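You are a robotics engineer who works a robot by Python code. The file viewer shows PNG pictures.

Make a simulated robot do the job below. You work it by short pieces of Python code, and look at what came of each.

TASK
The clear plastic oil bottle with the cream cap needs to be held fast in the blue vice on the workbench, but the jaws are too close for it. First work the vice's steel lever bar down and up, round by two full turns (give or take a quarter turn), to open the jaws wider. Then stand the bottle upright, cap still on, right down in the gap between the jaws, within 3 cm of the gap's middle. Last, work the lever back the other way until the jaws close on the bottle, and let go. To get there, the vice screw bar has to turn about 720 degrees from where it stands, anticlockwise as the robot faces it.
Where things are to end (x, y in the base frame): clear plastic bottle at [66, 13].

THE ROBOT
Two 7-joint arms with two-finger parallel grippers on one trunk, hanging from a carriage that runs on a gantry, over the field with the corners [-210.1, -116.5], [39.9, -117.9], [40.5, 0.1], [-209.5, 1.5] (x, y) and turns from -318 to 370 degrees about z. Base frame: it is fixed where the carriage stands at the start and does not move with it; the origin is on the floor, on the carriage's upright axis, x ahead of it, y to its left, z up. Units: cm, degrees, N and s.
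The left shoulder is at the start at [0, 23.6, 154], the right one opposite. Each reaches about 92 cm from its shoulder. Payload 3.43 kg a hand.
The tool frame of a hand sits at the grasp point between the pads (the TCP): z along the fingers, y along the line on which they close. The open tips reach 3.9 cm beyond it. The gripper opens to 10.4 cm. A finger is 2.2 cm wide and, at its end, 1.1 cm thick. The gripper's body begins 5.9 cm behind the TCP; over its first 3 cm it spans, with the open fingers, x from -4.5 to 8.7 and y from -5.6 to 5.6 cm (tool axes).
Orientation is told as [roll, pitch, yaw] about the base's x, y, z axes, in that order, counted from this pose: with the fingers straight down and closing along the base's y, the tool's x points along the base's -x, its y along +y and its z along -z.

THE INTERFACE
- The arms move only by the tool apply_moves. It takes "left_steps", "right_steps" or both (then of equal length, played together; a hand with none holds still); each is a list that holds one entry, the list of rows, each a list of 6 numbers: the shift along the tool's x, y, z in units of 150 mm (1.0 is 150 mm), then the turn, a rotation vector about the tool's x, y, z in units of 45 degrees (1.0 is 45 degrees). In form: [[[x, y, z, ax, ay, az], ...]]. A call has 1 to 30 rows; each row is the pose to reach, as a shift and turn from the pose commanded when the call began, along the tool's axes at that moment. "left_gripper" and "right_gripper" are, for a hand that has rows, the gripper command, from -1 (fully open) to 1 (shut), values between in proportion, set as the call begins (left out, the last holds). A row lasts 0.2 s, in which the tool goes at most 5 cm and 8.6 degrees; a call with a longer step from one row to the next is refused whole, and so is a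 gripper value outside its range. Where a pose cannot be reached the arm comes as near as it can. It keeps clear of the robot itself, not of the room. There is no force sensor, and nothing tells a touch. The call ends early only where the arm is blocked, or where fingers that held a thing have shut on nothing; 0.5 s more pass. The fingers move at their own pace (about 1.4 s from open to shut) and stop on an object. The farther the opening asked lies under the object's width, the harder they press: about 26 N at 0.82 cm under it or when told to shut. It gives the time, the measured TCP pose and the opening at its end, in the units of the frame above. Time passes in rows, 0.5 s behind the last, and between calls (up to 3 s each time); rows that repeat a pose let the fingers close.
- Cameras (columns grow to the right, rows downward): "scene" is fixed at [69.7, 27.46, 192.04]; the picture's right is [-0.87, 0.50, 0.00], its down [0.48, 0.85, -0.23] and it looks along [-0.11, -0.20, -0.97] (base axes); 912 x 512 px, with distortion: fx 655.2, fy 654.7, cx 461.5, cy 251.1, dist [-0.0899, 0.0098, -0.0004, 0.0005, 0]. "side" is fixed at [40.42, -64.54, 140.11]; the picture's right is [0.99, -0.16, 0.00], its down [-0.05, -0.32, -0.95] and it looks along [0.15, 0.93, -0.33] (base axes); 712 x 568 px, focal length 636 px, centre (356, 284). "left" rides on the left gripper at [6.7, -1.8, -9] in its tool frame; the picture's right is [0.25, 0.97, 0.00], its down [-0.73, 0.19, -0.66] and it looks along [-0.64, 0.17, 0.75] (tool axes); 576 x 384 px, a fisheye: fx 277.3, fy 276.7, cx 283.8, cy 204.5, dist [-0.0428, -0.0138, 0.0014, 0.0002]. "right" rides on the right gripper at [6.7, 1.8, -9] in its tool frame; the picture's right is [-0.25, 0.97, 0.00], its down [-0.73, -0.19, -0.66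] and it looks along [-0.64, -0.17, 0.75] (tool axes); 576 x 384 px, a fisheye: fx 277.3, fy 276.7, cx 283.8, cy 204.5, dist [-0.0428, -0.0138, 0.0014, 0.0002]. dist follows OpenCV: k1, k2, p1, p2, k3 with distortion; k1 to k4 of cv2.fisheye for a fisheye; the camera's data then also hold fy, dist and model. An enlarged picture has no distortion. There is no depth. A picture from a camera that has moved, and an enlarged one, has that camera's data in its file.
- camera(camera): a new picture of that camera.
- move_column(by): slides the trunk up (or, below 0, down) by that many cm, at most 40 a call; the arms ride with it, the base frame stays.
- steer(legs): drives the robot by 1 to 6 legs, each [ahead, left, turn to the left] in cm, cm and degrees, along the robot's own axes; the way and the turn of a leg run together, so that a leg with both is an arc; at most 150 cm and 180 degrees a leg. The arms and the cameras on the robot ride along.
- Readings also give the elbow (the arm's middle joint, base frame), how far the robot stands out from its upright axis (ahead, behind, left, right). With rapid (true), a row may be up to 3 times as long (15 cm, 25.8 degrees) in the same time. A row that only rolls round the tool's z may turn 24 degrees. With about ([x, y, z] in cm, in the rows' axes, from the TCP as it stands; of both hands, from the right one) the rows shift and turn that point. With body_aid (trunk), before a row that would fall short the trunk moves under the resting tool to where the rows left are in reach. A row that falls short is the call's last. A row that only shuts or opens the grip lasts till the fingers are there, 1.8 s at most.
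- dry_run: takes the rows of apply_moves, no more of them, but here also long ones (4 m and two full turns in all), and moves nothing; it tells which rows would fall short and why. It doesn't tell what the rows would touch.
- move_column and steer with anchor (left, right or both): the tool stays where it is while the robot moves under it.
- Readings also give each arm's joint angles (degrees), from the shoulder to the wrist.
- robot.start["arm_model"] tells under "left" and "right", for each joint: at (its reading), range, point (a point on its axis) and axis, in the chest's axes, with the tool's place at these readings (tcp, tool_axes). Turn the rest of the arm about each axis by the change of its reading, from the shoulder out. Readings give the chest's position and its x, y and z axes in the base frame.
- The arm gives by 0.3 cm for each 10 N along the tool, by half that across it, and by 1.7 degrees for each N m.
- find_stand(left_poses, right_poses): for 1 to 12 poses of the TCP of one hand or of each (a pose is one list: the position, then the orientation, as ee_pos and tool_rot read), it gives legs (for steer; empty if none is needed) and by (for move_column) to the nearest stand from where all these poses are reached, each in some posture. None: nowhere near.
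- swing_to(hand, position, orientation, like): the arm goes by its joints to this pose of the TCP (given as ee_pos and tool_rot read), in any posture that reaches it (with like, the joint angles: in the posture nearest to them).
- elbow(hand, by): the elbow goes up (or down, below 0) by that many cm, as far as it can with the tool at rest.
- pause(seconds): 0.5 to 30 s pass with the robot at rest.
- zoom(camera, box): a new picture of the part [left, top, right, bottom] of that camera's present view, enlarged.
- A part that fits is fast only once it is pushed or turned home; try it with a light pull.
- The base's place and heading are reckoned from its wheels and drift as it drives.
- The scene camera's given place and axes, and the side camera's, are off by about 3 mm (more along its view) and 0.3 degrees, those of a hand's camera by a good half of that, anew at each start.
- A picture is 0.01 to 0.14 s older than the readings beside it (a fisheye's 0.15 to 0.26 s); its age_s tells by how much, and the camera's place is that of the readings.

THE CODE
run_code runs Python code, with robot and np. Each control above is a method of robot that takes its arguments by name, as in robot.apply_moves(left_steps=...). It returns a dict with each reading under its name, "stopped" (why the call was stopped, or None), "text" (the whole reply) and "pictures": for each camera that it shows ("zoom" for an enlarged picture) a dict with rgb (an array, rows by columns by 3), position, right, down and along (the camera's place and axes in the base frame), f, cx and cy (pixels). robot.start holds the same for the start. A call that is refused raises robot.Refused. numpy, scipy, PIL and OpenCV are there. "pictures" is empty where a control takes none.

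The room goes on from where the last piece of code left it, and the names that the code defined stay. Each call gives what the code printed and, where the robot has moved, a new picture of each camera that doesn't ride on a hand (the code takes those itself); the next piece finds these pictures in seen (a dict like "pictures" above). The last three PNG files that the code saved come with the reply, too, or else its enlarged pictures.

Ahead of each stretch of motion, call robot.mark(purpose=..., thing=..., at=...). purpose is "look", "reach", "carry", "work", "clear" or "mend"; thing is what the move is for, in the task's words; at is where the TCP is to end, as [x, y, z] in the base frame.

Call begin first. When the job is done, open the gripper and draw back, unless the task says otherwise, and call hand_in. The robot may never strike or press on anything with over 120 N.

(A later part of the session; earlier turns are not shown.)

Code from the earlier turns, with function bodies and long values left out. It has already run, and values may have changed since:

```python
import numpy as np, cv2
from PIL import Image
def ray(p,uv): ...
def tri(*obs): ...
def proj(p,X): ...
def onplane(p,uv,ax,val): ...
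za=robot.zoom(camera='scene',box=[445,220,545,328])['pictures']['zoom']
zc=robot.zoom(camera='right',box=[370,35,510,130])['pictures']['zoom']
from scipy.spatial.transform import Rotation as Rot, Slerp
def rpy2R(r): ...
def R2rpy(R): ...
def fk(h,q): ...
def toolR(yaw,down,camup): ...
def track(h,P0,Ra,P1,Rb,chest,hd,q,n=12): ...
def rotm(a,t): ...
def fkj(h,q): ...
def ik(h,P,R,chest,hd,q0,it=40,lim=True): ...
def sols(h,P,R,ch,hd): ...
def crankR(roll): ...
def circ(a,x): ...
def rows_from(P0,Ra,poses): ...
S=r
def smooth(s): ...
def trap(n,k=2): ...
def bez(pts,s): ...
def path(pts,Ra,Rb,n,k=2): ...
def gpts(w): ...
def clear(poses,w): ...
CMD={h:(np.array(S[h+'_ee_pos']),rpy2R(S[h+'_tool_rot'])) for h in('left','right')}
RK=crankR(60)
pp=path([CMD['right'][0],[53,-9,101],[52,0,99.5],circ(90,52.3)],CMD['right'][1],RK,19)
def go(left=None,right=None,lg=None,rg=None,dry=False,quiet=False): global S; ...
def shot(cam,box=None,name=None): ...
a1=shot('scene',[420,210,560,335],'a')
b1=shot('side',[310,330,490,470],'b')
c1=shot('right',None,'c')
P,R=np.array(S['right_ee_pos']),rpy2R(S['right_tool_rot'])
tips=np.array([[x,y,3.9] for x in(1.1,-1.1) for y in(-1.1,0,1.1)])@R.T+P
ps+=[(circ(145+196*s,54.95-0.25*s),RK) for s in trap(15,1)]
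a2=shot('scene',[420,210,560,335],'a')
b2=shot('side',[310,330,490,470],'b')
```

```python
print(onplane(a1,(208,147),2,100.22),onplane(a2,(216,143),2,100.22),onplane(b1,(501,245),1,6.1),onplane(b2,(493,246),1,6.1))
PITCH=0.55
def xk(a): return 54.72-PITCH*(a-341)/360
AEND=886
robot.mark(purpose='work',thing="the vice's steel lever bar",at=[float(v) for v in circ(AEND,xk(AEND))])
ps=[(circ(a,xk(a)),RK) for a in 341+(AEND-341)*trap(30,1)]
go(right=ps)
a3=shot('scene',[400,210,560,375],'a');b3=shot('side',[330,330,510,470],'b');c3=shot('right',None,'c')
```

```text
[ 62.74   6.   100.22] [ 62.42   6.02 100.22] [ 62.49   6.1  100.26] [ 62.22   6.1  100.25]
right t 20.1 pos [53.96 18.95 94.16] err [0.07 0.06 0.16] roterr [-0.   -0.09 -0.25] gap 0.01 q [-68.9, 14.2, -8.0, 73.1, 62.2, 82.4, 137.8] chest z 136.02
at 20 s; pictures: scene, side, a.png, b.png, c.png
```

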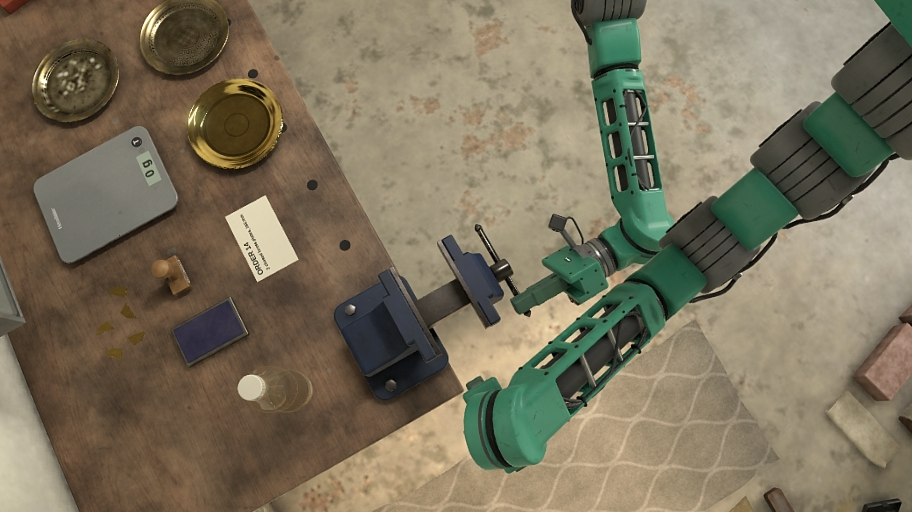

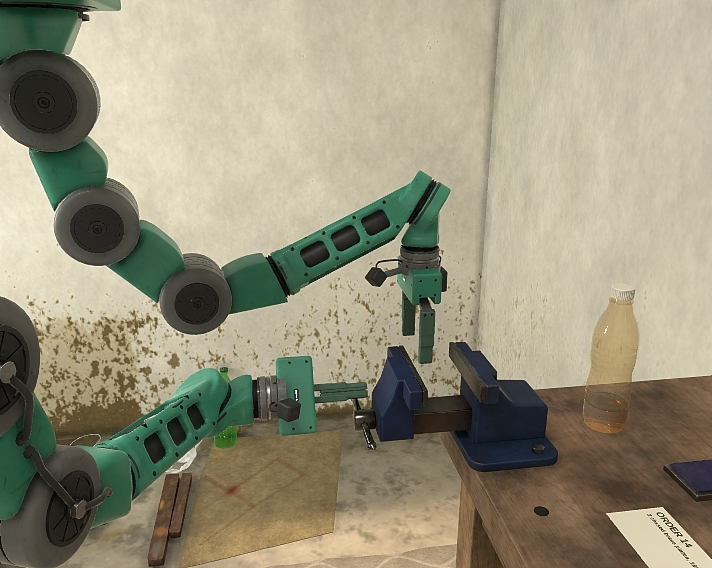

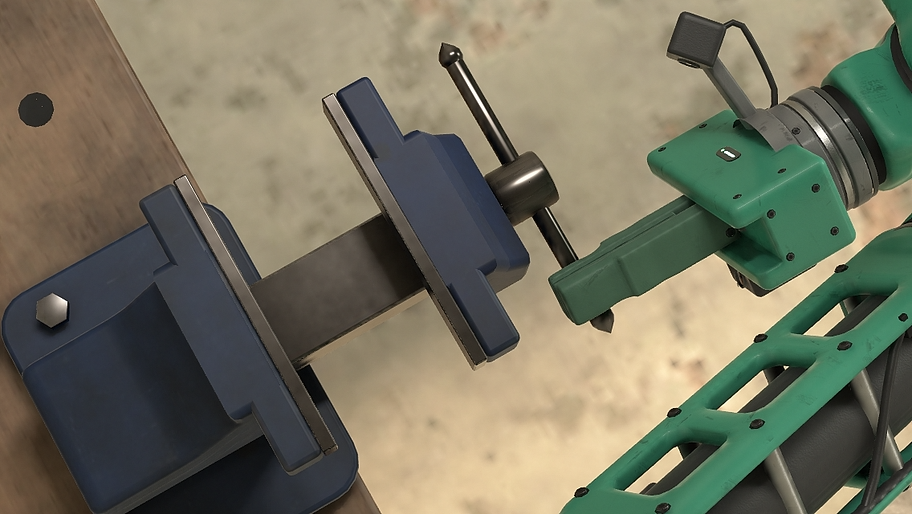

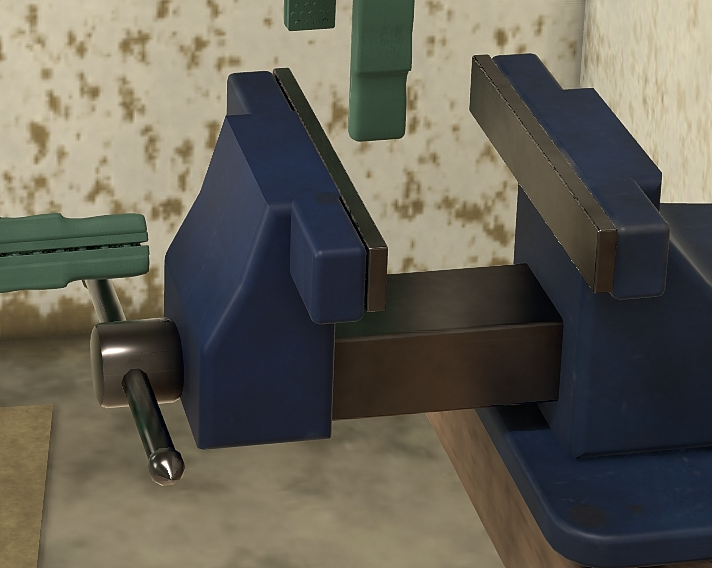

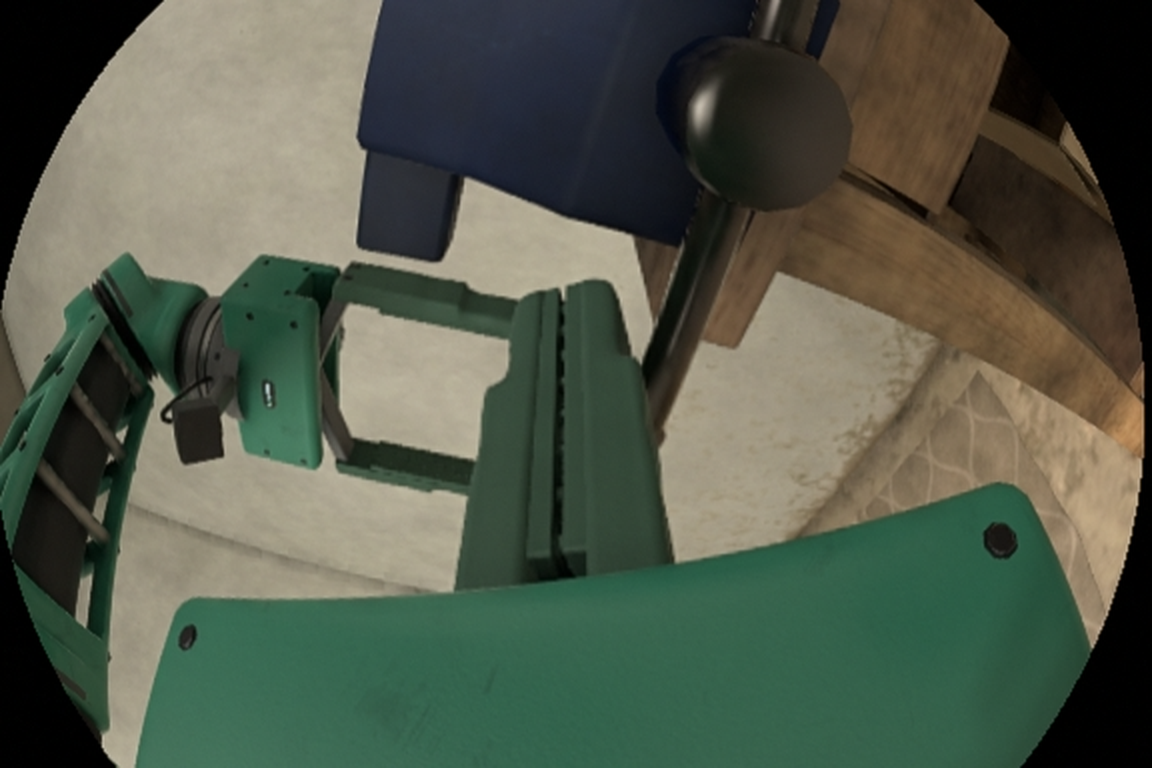

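```python
print('mj',tri((a3,(322,98)),(b3,(387,248))),tri((a3,(474,369)),(b3,(288,68))))
print('fj',tri((a3,(186,176)),(b3,(598,231))),tri((a3,(338,449)),(b3,(472,56))))
print('ball',tri((a3,(450,56)),(b3,(166,465))))
BOT=np.array([91.55,13.08,100.5])
Rg=toolR(-42,20,True)
hdir=Rg[:,2]/np.linalg.norm(Rg[:2,2])
GR=BOT-0.6*Rg[:,2]
pre=GR-11.5*Rg[:,2]
q1,e,_=ik('left',pre,Rg,np.array(S['chest position']),0,[10,15,15,75,77,-68,135]);print(q1,e,pre)
robot.mark(purpose='reach',thing='clear plastic oil bottle',at=[float(v) for v in pre])
try:
    S=robot.swing_to(hand='left',position=[float(v) for v in pre],orientation=[float(v) for v in R2rpy(Rg)],like=[float(v) for v in q1]);print(S['text'])
    CMD['left']=(np.array(S['left_ee_pos']),rpy2R(S['left_tool_rot']))
    c4=shot('left',None,'c')
except robot.Refused as ex: print('refused',ex)
```

```text
mj (array([ 61.41,   6.02, 100.28]), [0.12, 0.12]) (array([ 61.55,  20.43, 100.17]), [0.17, 0.17])
fj (array([ 68.66,   6.14, 100.21]), [0.14, 0.14]) (array([ 68.73,  20.49, 100.13]), [0.09, 0.09])
ball (array([54.08,  5.63, 93.09]), [0.13, 0.13])
[ 11.57  15.43  13.79  72.27  79.5  -72.25 136.15] 0.000657518460082764 [ 83.1   20.69 104.64]
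time: 25.6
left_ee_pos: [83.13, 20.74, 104.65]
left_tool_rot: [0.0, 70.2, 138.1]
left_finger_gap: 10.4
left_joint angles: [11.6, 12.7, 20.6, 67.3, 80.0, -71.6, 134.8]
left_elbow: [31.27, 26.55, 108.57]
right_ee_pos: [53.79, 18.94, 94.02]
right_tool_rot: [-90.1, 30.0, 89.7]
right_finger_gap: 0.01
right_joint angles: [-68.9, 14.7, -9.3, 74.1, 62.3, 82.4, 137.6]
right_elbow: [19.47, -14.86, 104.58]
trunk travel left (down, up): [-37.3, 26.7]
robot x, y, heading: [16.05, 0.32, 0.2]
stands out: [74.4, 9.4, 40.4, 32.7]
chest position: [16.06, -0.06, 136.02]
chest axes: [[1.0, 0.0014, 0.0], [-0.0014, 1.0, 0.0], [0.0, 0.0, 1.0]]
at 26 s; pictures: scene, side, c.png
```

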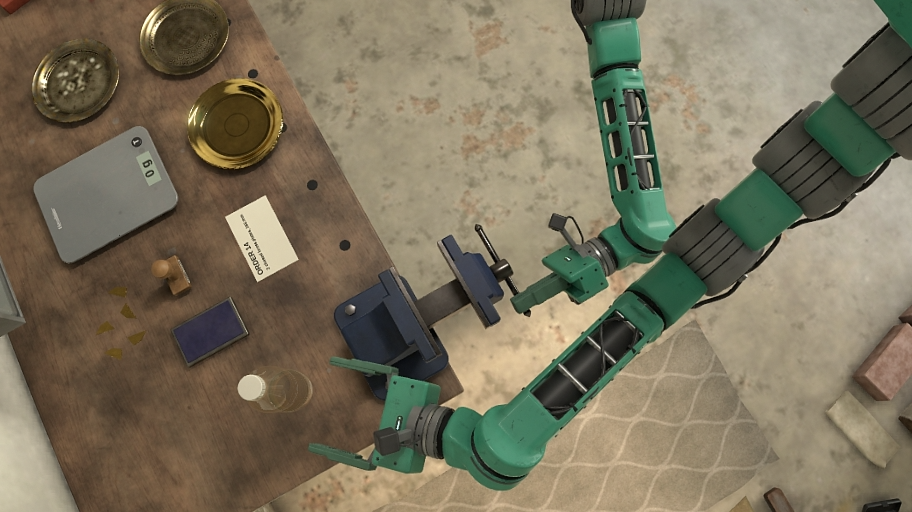

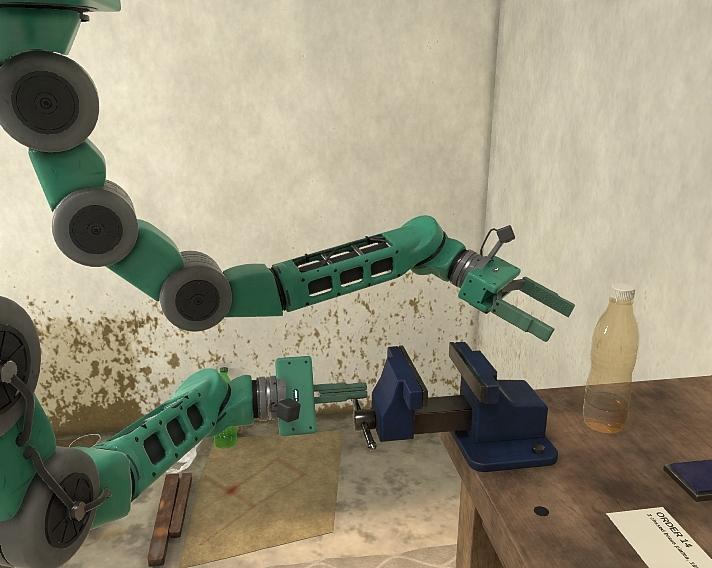

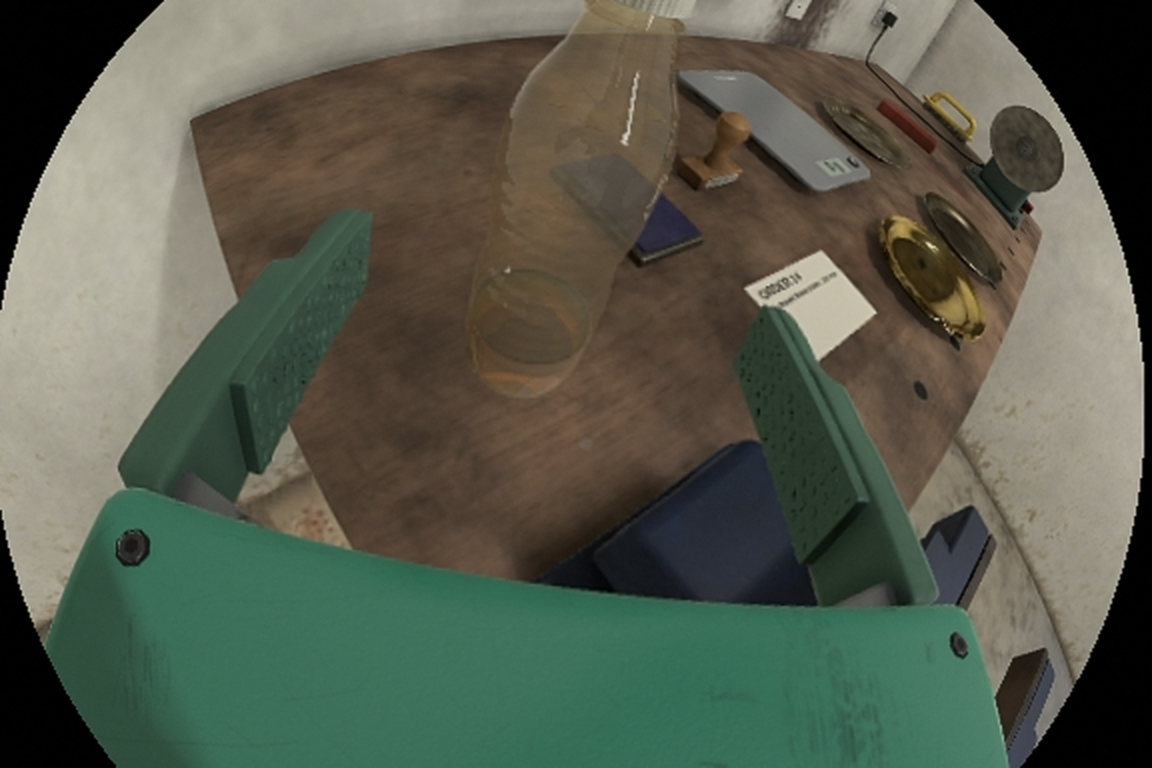

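```python
def cyl_from_edges(p,l,r,rad=None,rng=None):
    o,d1=ray(p,l);_,d2=ray(p,r)
    a1_,a2_=np.arctan2(d1[1],d1[0]),np.arctan2(d2[1],d2[0]);m=(a1_+a2_)/2;hf=abs(a1_-a2_)/2
    D=rad/np.sin(hf) if rng is None else rng
    return o[:2]+D*np.array([np.cos(m),np.sin(m)]),2*D*np.sin(hf)
rng=np.linalg.norm(BOT[:2]-c4['position'][:2])
print(cyl_from_edges(c4,(507/2,140/2),(664/2,185/2),rng=rng),cyl_from_edges(c4,(468/2,315/2),(590/2,340/2),rng=rng))
print('fixed jaw near corner by left cam',onplane(c4,(997/2,540/2),2,100.22))
app=path([CMD['left'][0],GR],CMD['left'][1],Rg,8)
XR=53.85
rp=[(circ(a,XR),RK) for a in 166+(28-166)*trap(8)]
print(clear(app,10.4))
PL=GR+np.array([65.3-91.5,0,94.0-87.83])
car=path([GR,GR+[0,0,15],GR+[-8,0,16.5],PL+[0,0,8.5]],Rg,Rg,14)
print([tuple((p-GR+[91.5,13.1,87.8]).round(1).tolist()) for p,_ in car])
full=app+car+[(PL,Rg)]
go(left=full,right=rp+[rp[-1]]*(len(full)-len(rp)),dry=True)
print(clear([(PL,Rg)],10.4))
```

```text
(array([91.47, 13.01]), np.float64(6.062456691571989)) (array([91.55, 13.08]), np.float64(6.3470533078394))
fixed jaw near corner by left cam [ 68.47   5.33 100.22]
{'mjaw': np.float64(9.0), 'mbody': np.float64(13.5), 'fjaw': np.float64(2.0), 'fbody': np.float64(1.3), 'lever': np.float64(16.1), 'bench': np.float64(10.0)}
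[(91.5, 13.1, 89.0), (91.3, 13.1, 91.3), (90.8, 13.1, 94.2), (90.0, 13.1, 96.7), (88.8, 13.1, 98.7), (87.2, 13.1, 100.3), (85.2, 13.1, 101.4), (82.9, 13.1, 102.3), (80.2, 13.1, 102.8), (77.1, 13.1, 103.1), (73.6, 13.1, 103.1), (69.6, 13.1, 102.9), (66.8, 13.1, 102.6), (65.3, 13.1, 102.5)]
every row is in reach
{'mjaw': np.float64(3.9), 'mbody': np.float64(8.2), 'fjaw': np.float64(4.2), 'fbody': np.float64(7.0), 'lever': np.float64(10.2), 'bench': np.float64(16.5)}
at 26 s; pictures: scene, side
```

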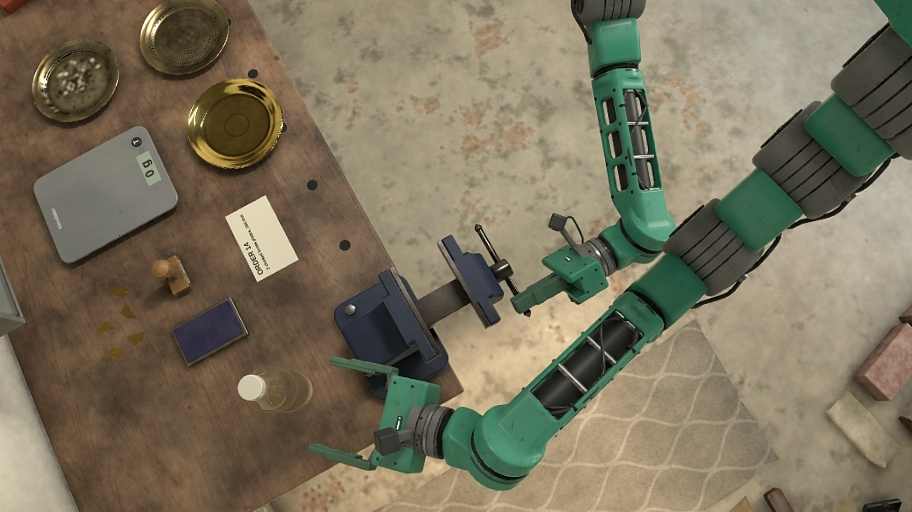

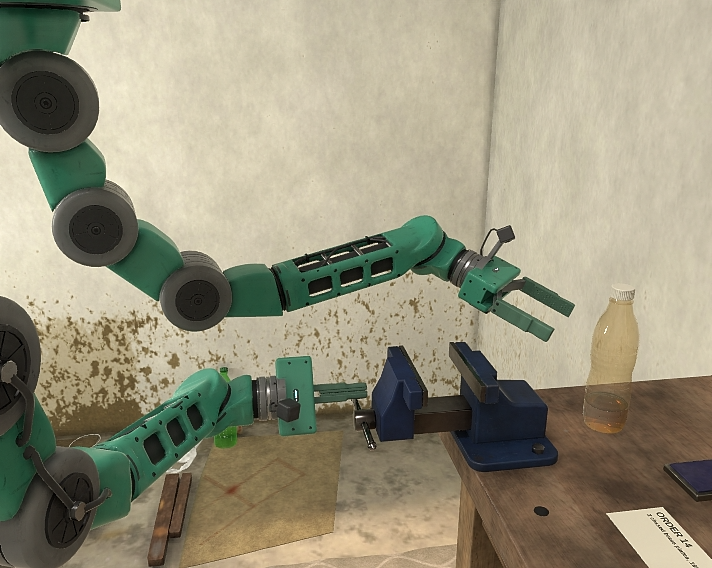

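```python
GR=np.array([91.52,13.06,100.5])-0.6*Rg[:,2]
app=path([CMD['left'][0],GR],CMD['left'][1],Rg,8)
robot.mark(purpose='reach',thing='clear plastic oil bottle',at=[float(v) for v in GR])
go(left=app,right=rp)
def gcmd(w): return 1-2*w/10.4
if not S['stopped']:
    go(left=[(GR,Rg)],lg=gcmd(5.45))
a5=shot('scene',[215,340,375,450],'a');b5=shot('side',[540,275,690,445],'b');c5=shot('left',None,'c')
SG=S
```

```text
left t 28.2 pos [ 91.11  13.34 100.61] err [ 0.01 -0.1  -0.1 ] roterr [-0.02  0.29 -0.16] gap 10.4 q [3.1, 33.7, 9.6, 44.3, 79.4, -55.7, 121.0] chest z 136.02
right t 28.2 pos [54.    7.95 95.44] err [0.15 0.18 0.07] roterr [-0.   -0.09 -0.25] gap 0.01 q [-62.6, -5.9, -6.3, 96.0, 66.0, 74.2, 136.3] chest z 136.02
left t 30.0 pos [ 91.11  13.32 100.6 ] err [ 0.01 -0.12 -0.11] roterr [ 0.03  0.24 -0.18] gap 5.99 q [3.1, 33.7, 9.6, 44.3, 79.4, -55.6, 120.9] chest z 136.02
at 30 s; pictures: scene, side, a.png, b.png, c.png
```

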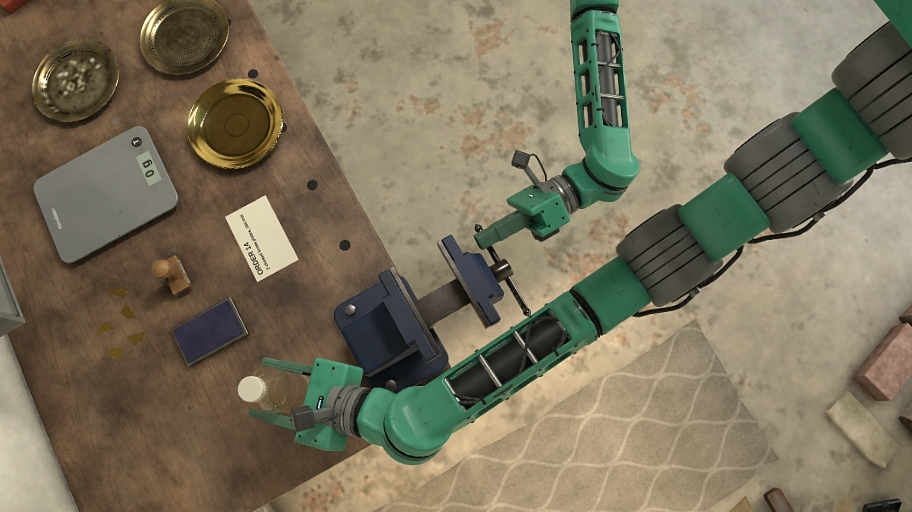

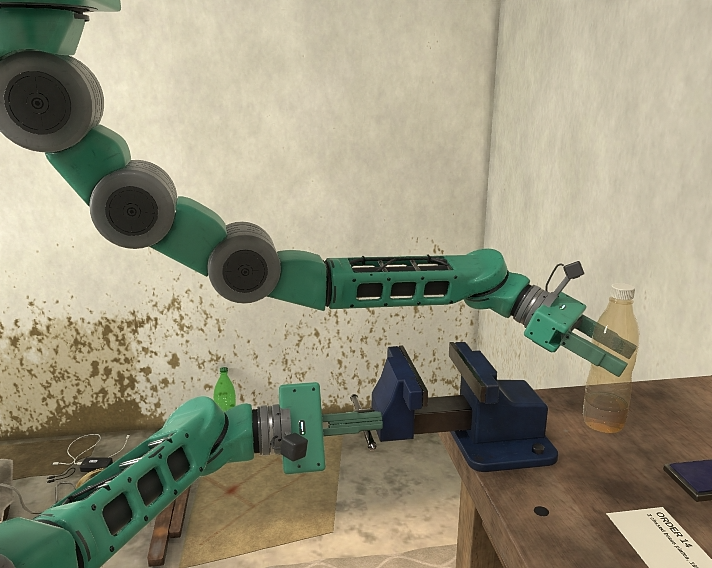

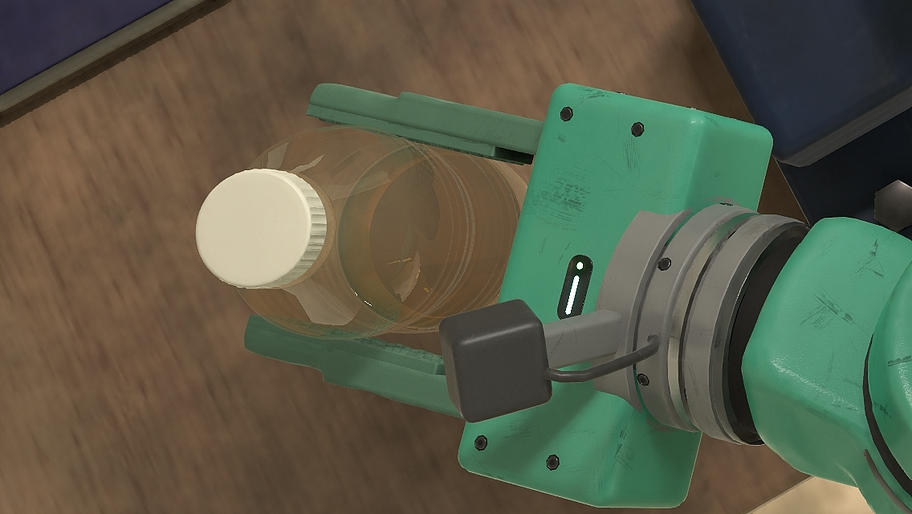

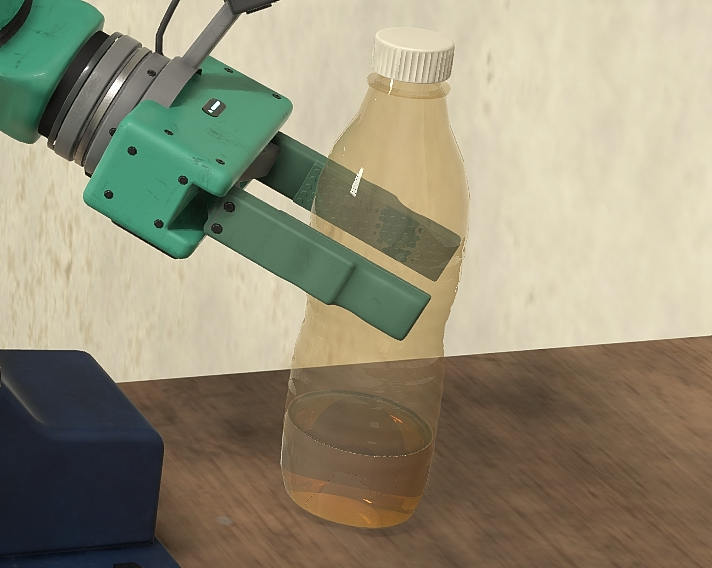

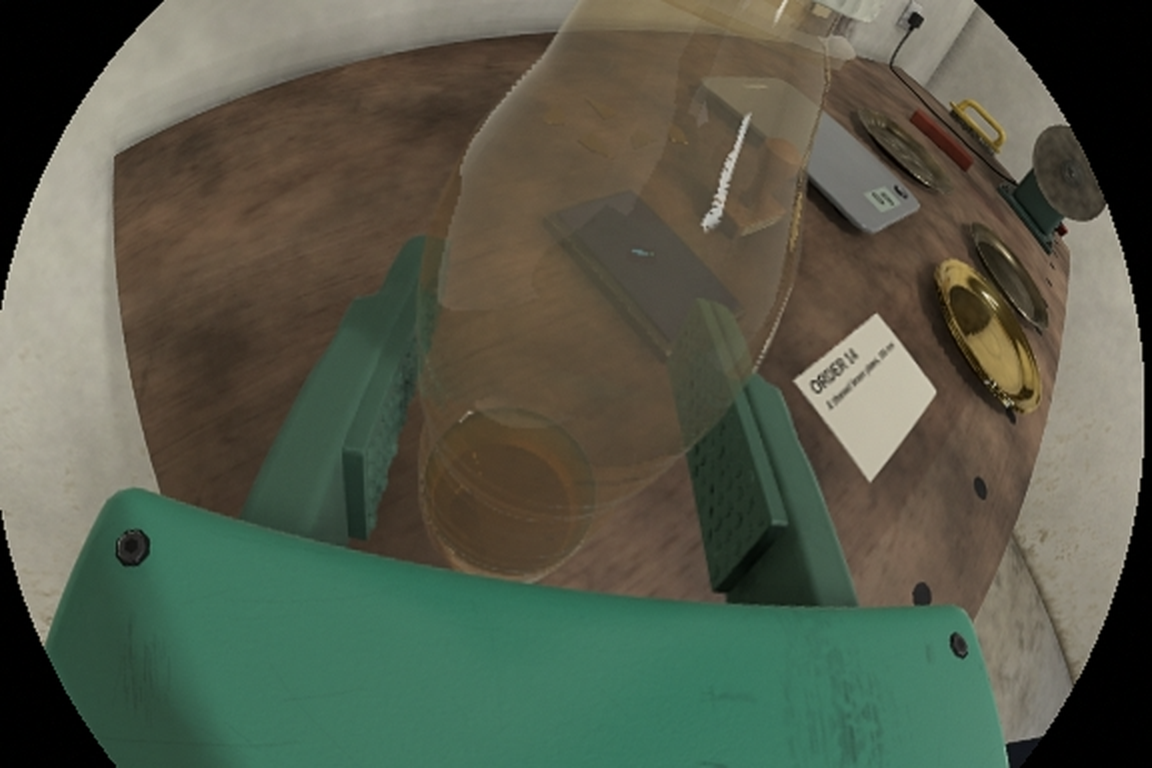

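```python
B0=np.array([91.45,13.14,87.83])
PL=GR+np.array([65.2,13.2,94.0])-B0
car=path([GR,GR+[0,0,14.5],GR+[-9,0,17],PL+[0,0,7.9]],Rg,Rg,16)
print([tuple((p-GR+B0).round(1).tolist()) for p,_ in car])
robot.mark(purpose='carry',thing='clear plastic oil bottle',at=[float(v) for v in PL])
go(left=car)
a6=shot('scene',[380,230,520,380],'a');b6=shot('side',[370,200,530,440],'b');c6=shot('left',None,'c')
```

```text
[(91.4, 13.1, 88.8), (91.3, 13.1, 90.8), (90.9, 13.1, 93.3), (90.2, 13.1, 95.6), (89.3, 13.1, 97.5), (88.0, 13.1, 99.1), (86.5, 13.1, 100.4), (84.8, 13.1, 101.4), (82.8, 13.2, 102.2), (80.5, 13.2, 102.7), (77.9, 13.2, 102.9), (75.1, 13.2, 103.0), (72.1, 13.2, 102.8), (68.8, 13.2, 102.4), (66.4, 13.2, 102.1), (65.2, 13.2, 101.9)]
left t 33.7 pos [ 64.94  13.44 114.73] err [ 0.09 -0.06 -0.05] roterr [ 0.01  0.26 -0.17] gap 5.99 q [5.8, -23.1, 32.9, 111.6, 71.7, -81.9, 160.9] chest z 136.02
at 34 s; pictures: scene, side, a.png, b.png, c.png
```

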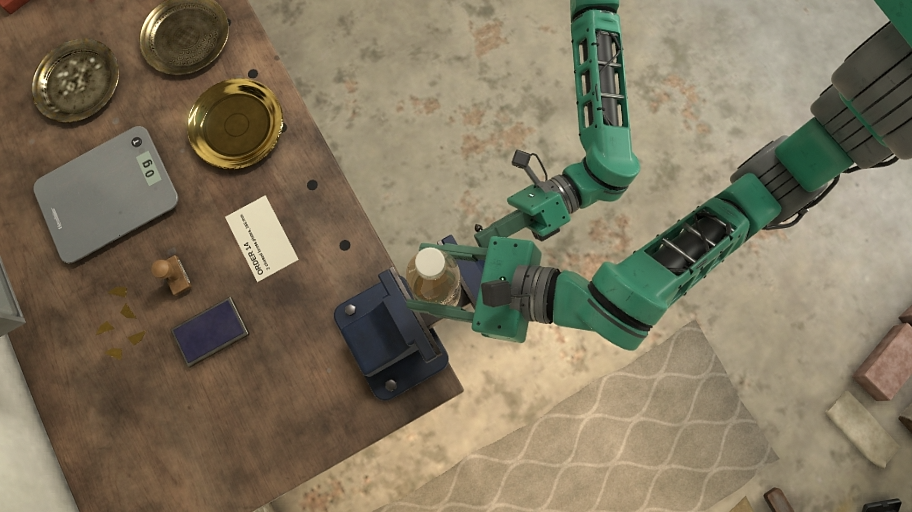

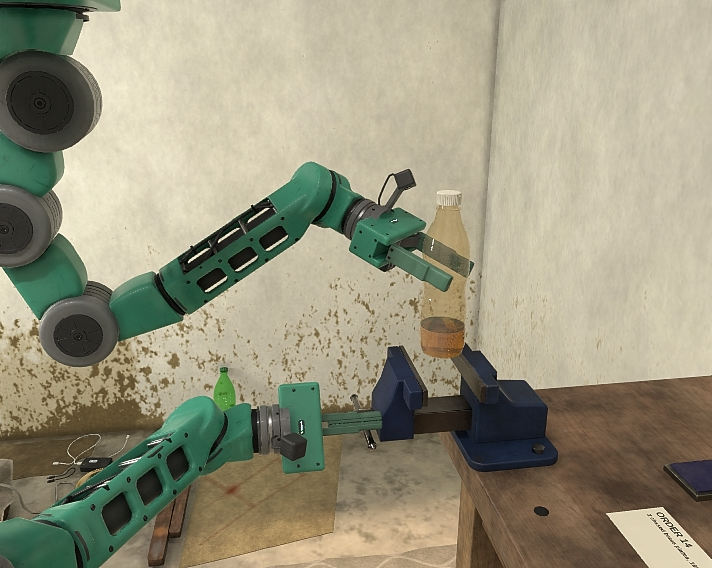

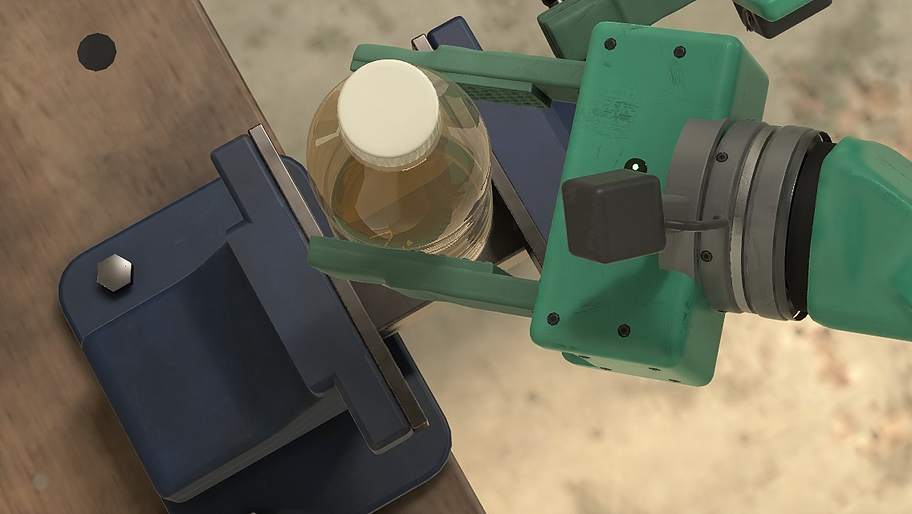

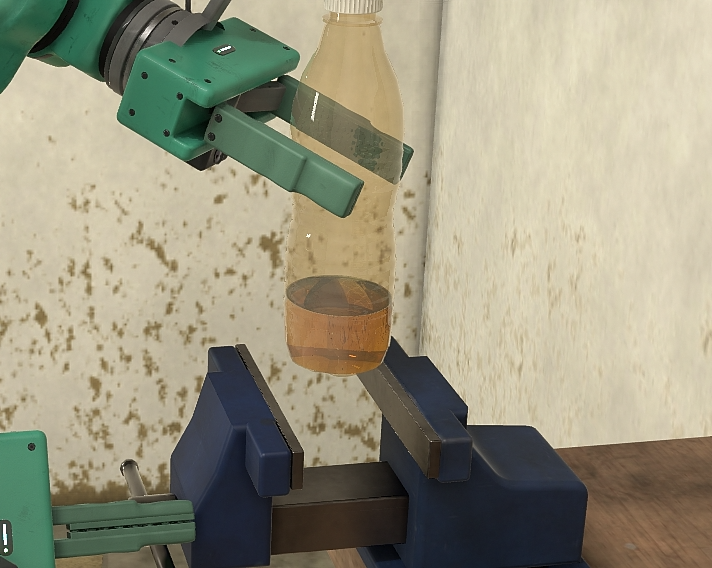

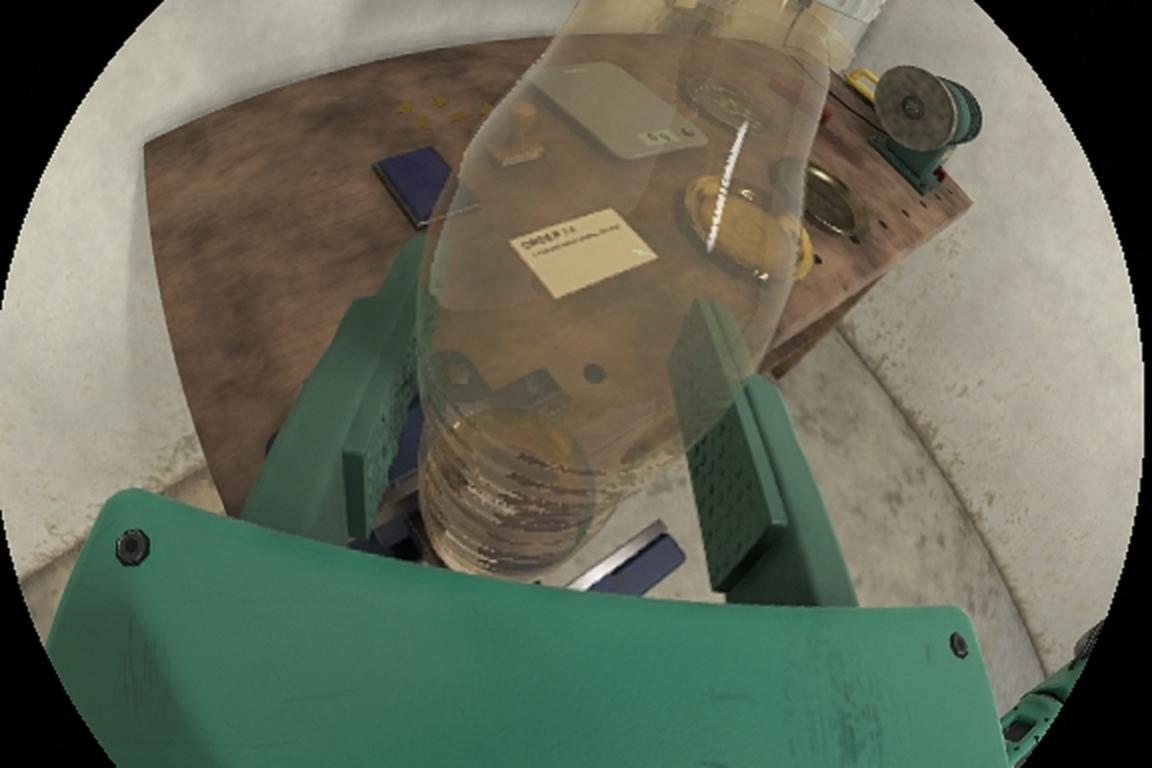

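```python
b7=shot('side',[400,180,500,260],'b')
b8=shot('side',[385,305,505,400],'c')
print('cap',tri((a6,(388,108)),(seen['side'],(449,192.5))))
rng=np.linalg.norm(np.array([65.2,13.15])-b6['position'][:2])
print('low',cyl_from_edges(b6,(285,320),(391,320),rng=rng),'up',cyl_from_edges(b6,(291,125),(404,125),rng=rng))
print('jaws in same picture',onplane(b6,(303,452),1,6.1),onplane(b6,(245,344),1,20.45),onplane(b6,(431,442),1,6.1))
print('bottom front',onplane(b6,(336,376),1,13.15-2.6))
```

```text
cap (array([ 65.27,  13.26, 124.56]), [0.12, 0.12])
low (array([65.14, 13.17]), np.float64(6.108845882981834)) up (array([65.14, 13.17]), np.float64(6.225347355881793))
jaws in same picture [ 61.28   6.1  100.24] [ 61.42  20.45 100.19] [ 68.58   6.1  100.22]
bottom front [ 64.36  10.55 102.45]
at 34 s; pictures: b.png, c.png
```

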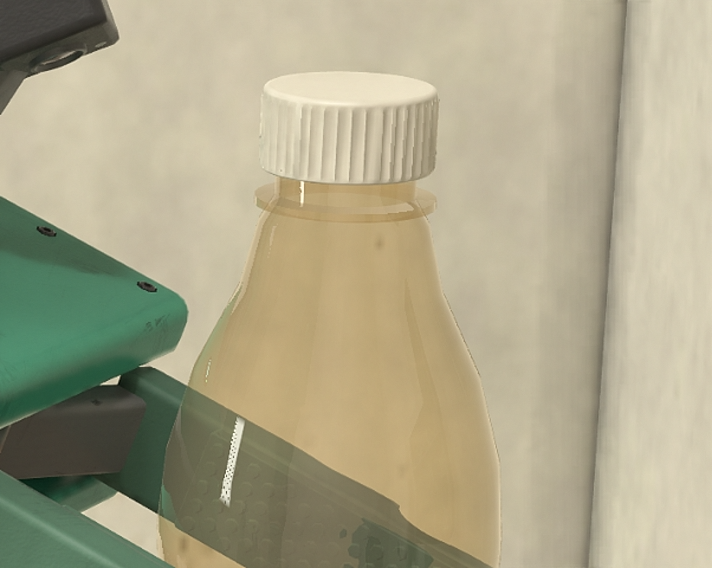

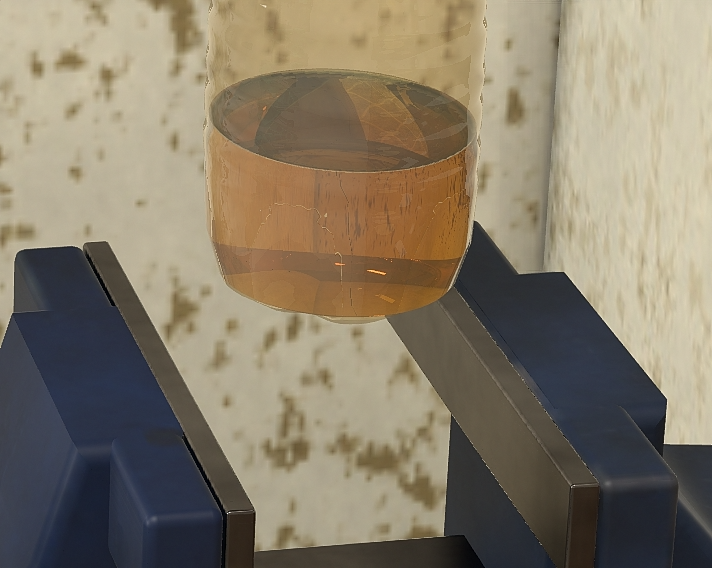

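```python
Pn=CMD['left'][0]
PL=Pn+np.array([0.17,-0.05,-8.0])
robot.mark(purpose='carry',thing='clear plastic oil bottle',at=[float(v) for v in PL])
ss=[0.08,0.22,0.39,0.56,0.72,0.85,0.94,0.985,1]
go(left=[(bez([Pn,Pn+[-0.15,0,-4],PL],s),Rg) for s in ss])
a9=shot('scene',[380,230,520,380],'a');b9=shot('side',[370,235,530,445],'b');c9=shot('left',None,'c')
```

```text
left t 35.6 pos [ 65.1   13.48 106.79] err [0.08 0.03 0.01] roterr [ 0.03  0.24 -0.18] gap 5.99 q [5.6, -24.7, 26.8, 107.3, 72.5, -72.2, 147.4] chest z 136.02
at 36 s; pictures: scene, side, a.png, b.png, c.png
```

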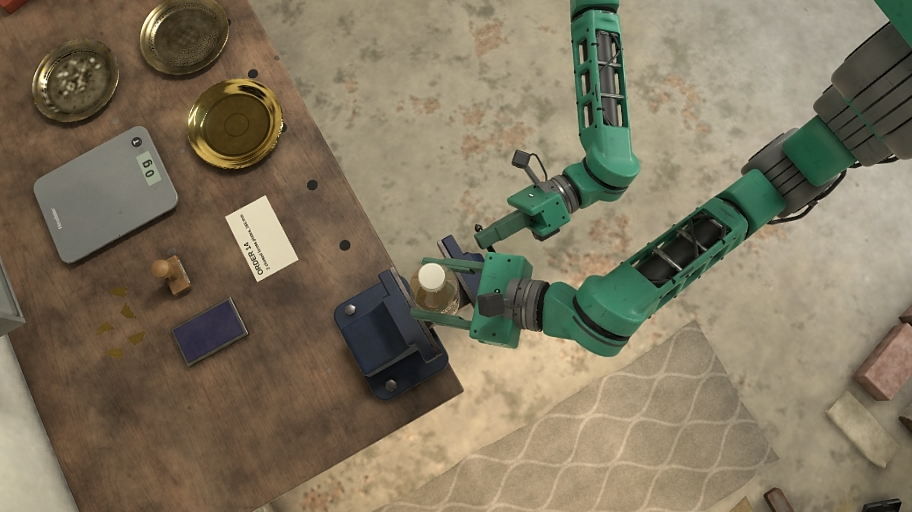

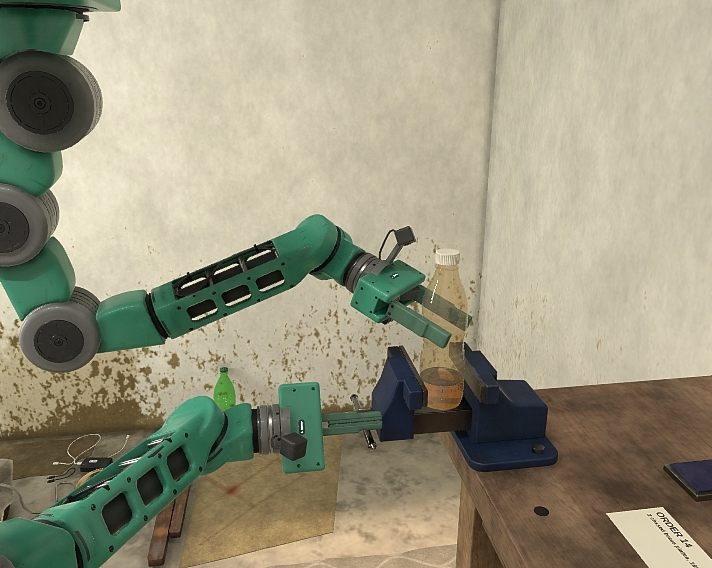

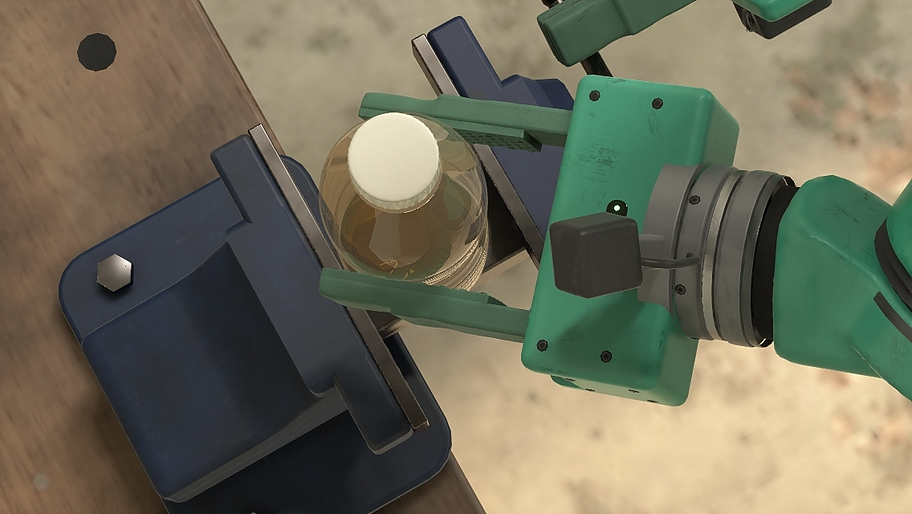

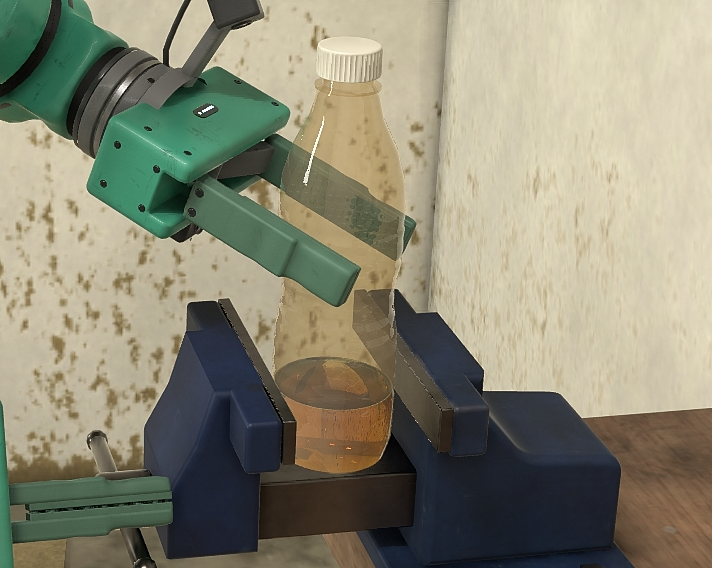

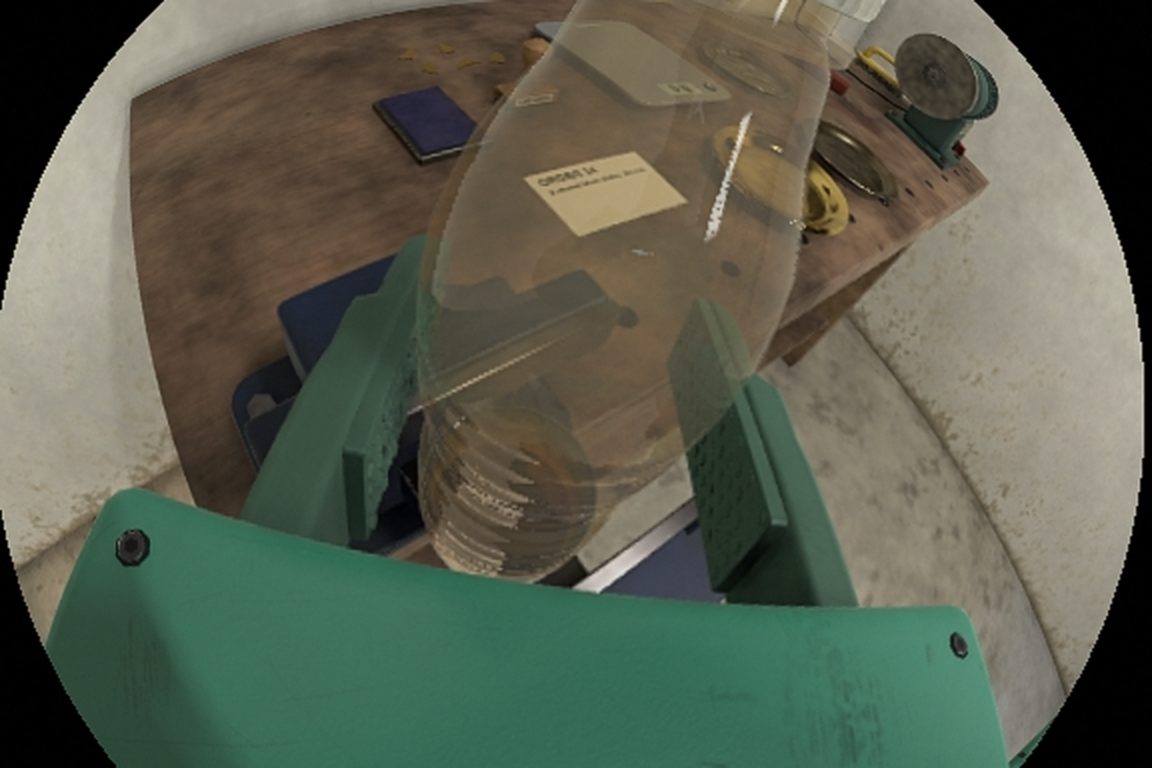

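```python
b10=shot('side',[400,370,490,440],'b')
print('cap',tri((a9,(394,157)),(b9,(350,46))), 'cap at grasp',tri((a5,(253,229)),(b5,(414,39))))
print('slide near edge',onplane(b3,(450,329),1,13.2-2.2),'far edge',onplane(b3,(450,269.5),1,13.2+2.2),'bottom',onplane(b3,(450,409.5),1,13.2-2.2))
print('scene edges',onplane(a3,(320,247),2,94.0),onplane(a3,(360,323),2,94.0))
# in-hand shift
for nm,c in(('grasp',c5),('hover',c6),('down',c9)):
    print(nm,c['position'])
ims=[cv2.resize(c['rgb'][0:60,380:460],None,fx=5,fy=5,interpolation=cv2.INTER_CUBIC) for c in(c5,c6,c9)]
Image.fromarray(np.hstack(ims)).save('c.png')
```

```text
cap (array([ 65.45,  13.19, 116.65]), [0.1, 0.1]) cap at grasp (array([ 91.58,  13.34, 110.32]), [0.17, 0.17])
slide near edge [65.2  11.   94.05] far edge [66.52 15.4  93.89] bottom [65.35 11.   90.75]
scene edges [64.72 11.02 94.  ] [64.86 15.24 94.  ]
grasp [ 87.74  18.82 109.92]
hover [ 61.61  18.92 124.38]
down [ 61.68  18.91 116.24]
at 36 s; pictures: b.png, c.png
```

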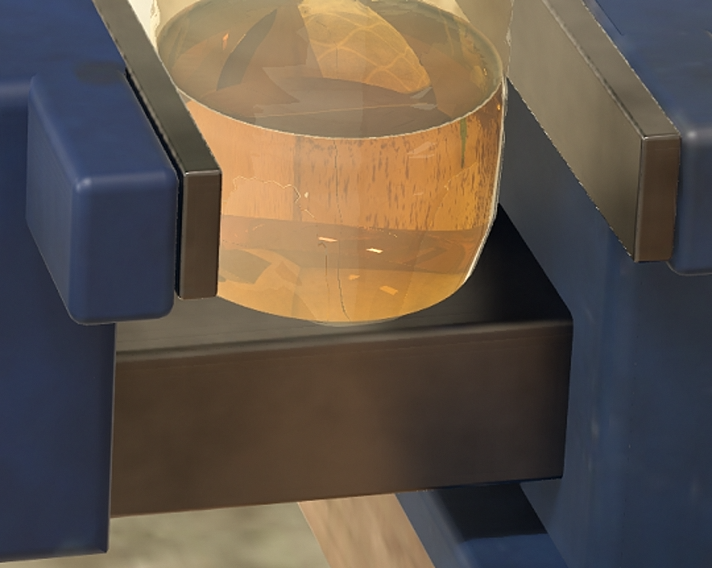

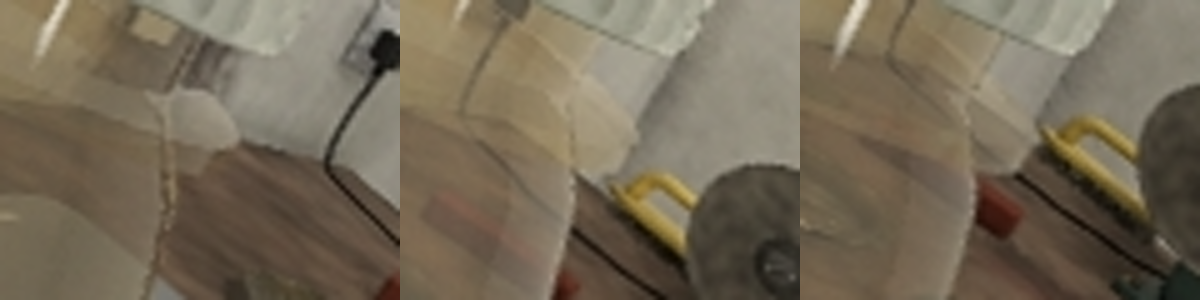

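```python
PL=PL+[0,0,-0.25]
robot.mark(purpose='carry',thing='clear plastic oil bottle',at=[float(v) for v in PL])
go(left=[(PL,Rg)])
b11=shot('side',[400,370,490,440],'a')
robot.mark(purpose='clear',thing='clear plastic oil bottle',at=[float(v) for v in PL])
go(left=[(PL,Rg)],lg=gcmd(8.2))
b12=shot('side',[400,370,490,440],'b');b13=shot('side',[370,235,530,445],'c');a13=shot('scene',[380,230,520,380])
def shift(p,q,box):
    x0,y0,x1,y1=box;m=25
    g=lambda a:cv2.cvtColor(a,cv2.COLOR_RGB2GRAY).astype(np.float32)
    A=np.pad(g(q['rgb']),m,mode='edge')
    r=cv2.matchTemplate(A[y0:y1+2*m,x0:x1+2*m],g(p['rgb'])[y0:y1,x0:x1],cv2.TM_CCOEFF_NORMED)
    r2=cv2.resize(r,None,fx=10,fy=10,interpolation=cv2.INTER_CUBIC);_,v,_,l=cv2.minMaxLoc(r2)
    return np.round((np.array(l)+.5)/10-.5-m,1),round(v,2)
print('cap shift px side',shift(b9,b13,(310,30,390,90)),'scene',shift(a9,a13,(355,125,440,215)))
```

```text
left t 36.0 pos [ 65.23  13.55 106.85] err [0.21 0.1  0.32] roterr [-0.07  0.33 -0.25] gap 5.99 q [5.7, -24.7, 26.8, 107.2, 72.7, -72.2, 147.3] chest z 136.03
left t 37.0 pos [ 65.1   13.42 106.61] err [ 0.08 -0.03  0.08] roterr [ 0.34 -0.04  0.05] gap 8.22 q [5.6, -24.7, 26.6, 107.2, 72.4, -71.8, 146.6] chest z 136.02
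cap shift px side (array([0.8, 2.6]), 0.91) scene (array([-1.4, -0.9]), 0.98)
at 37 s; pictures: scene, side, a.png, b.png, c.png
```

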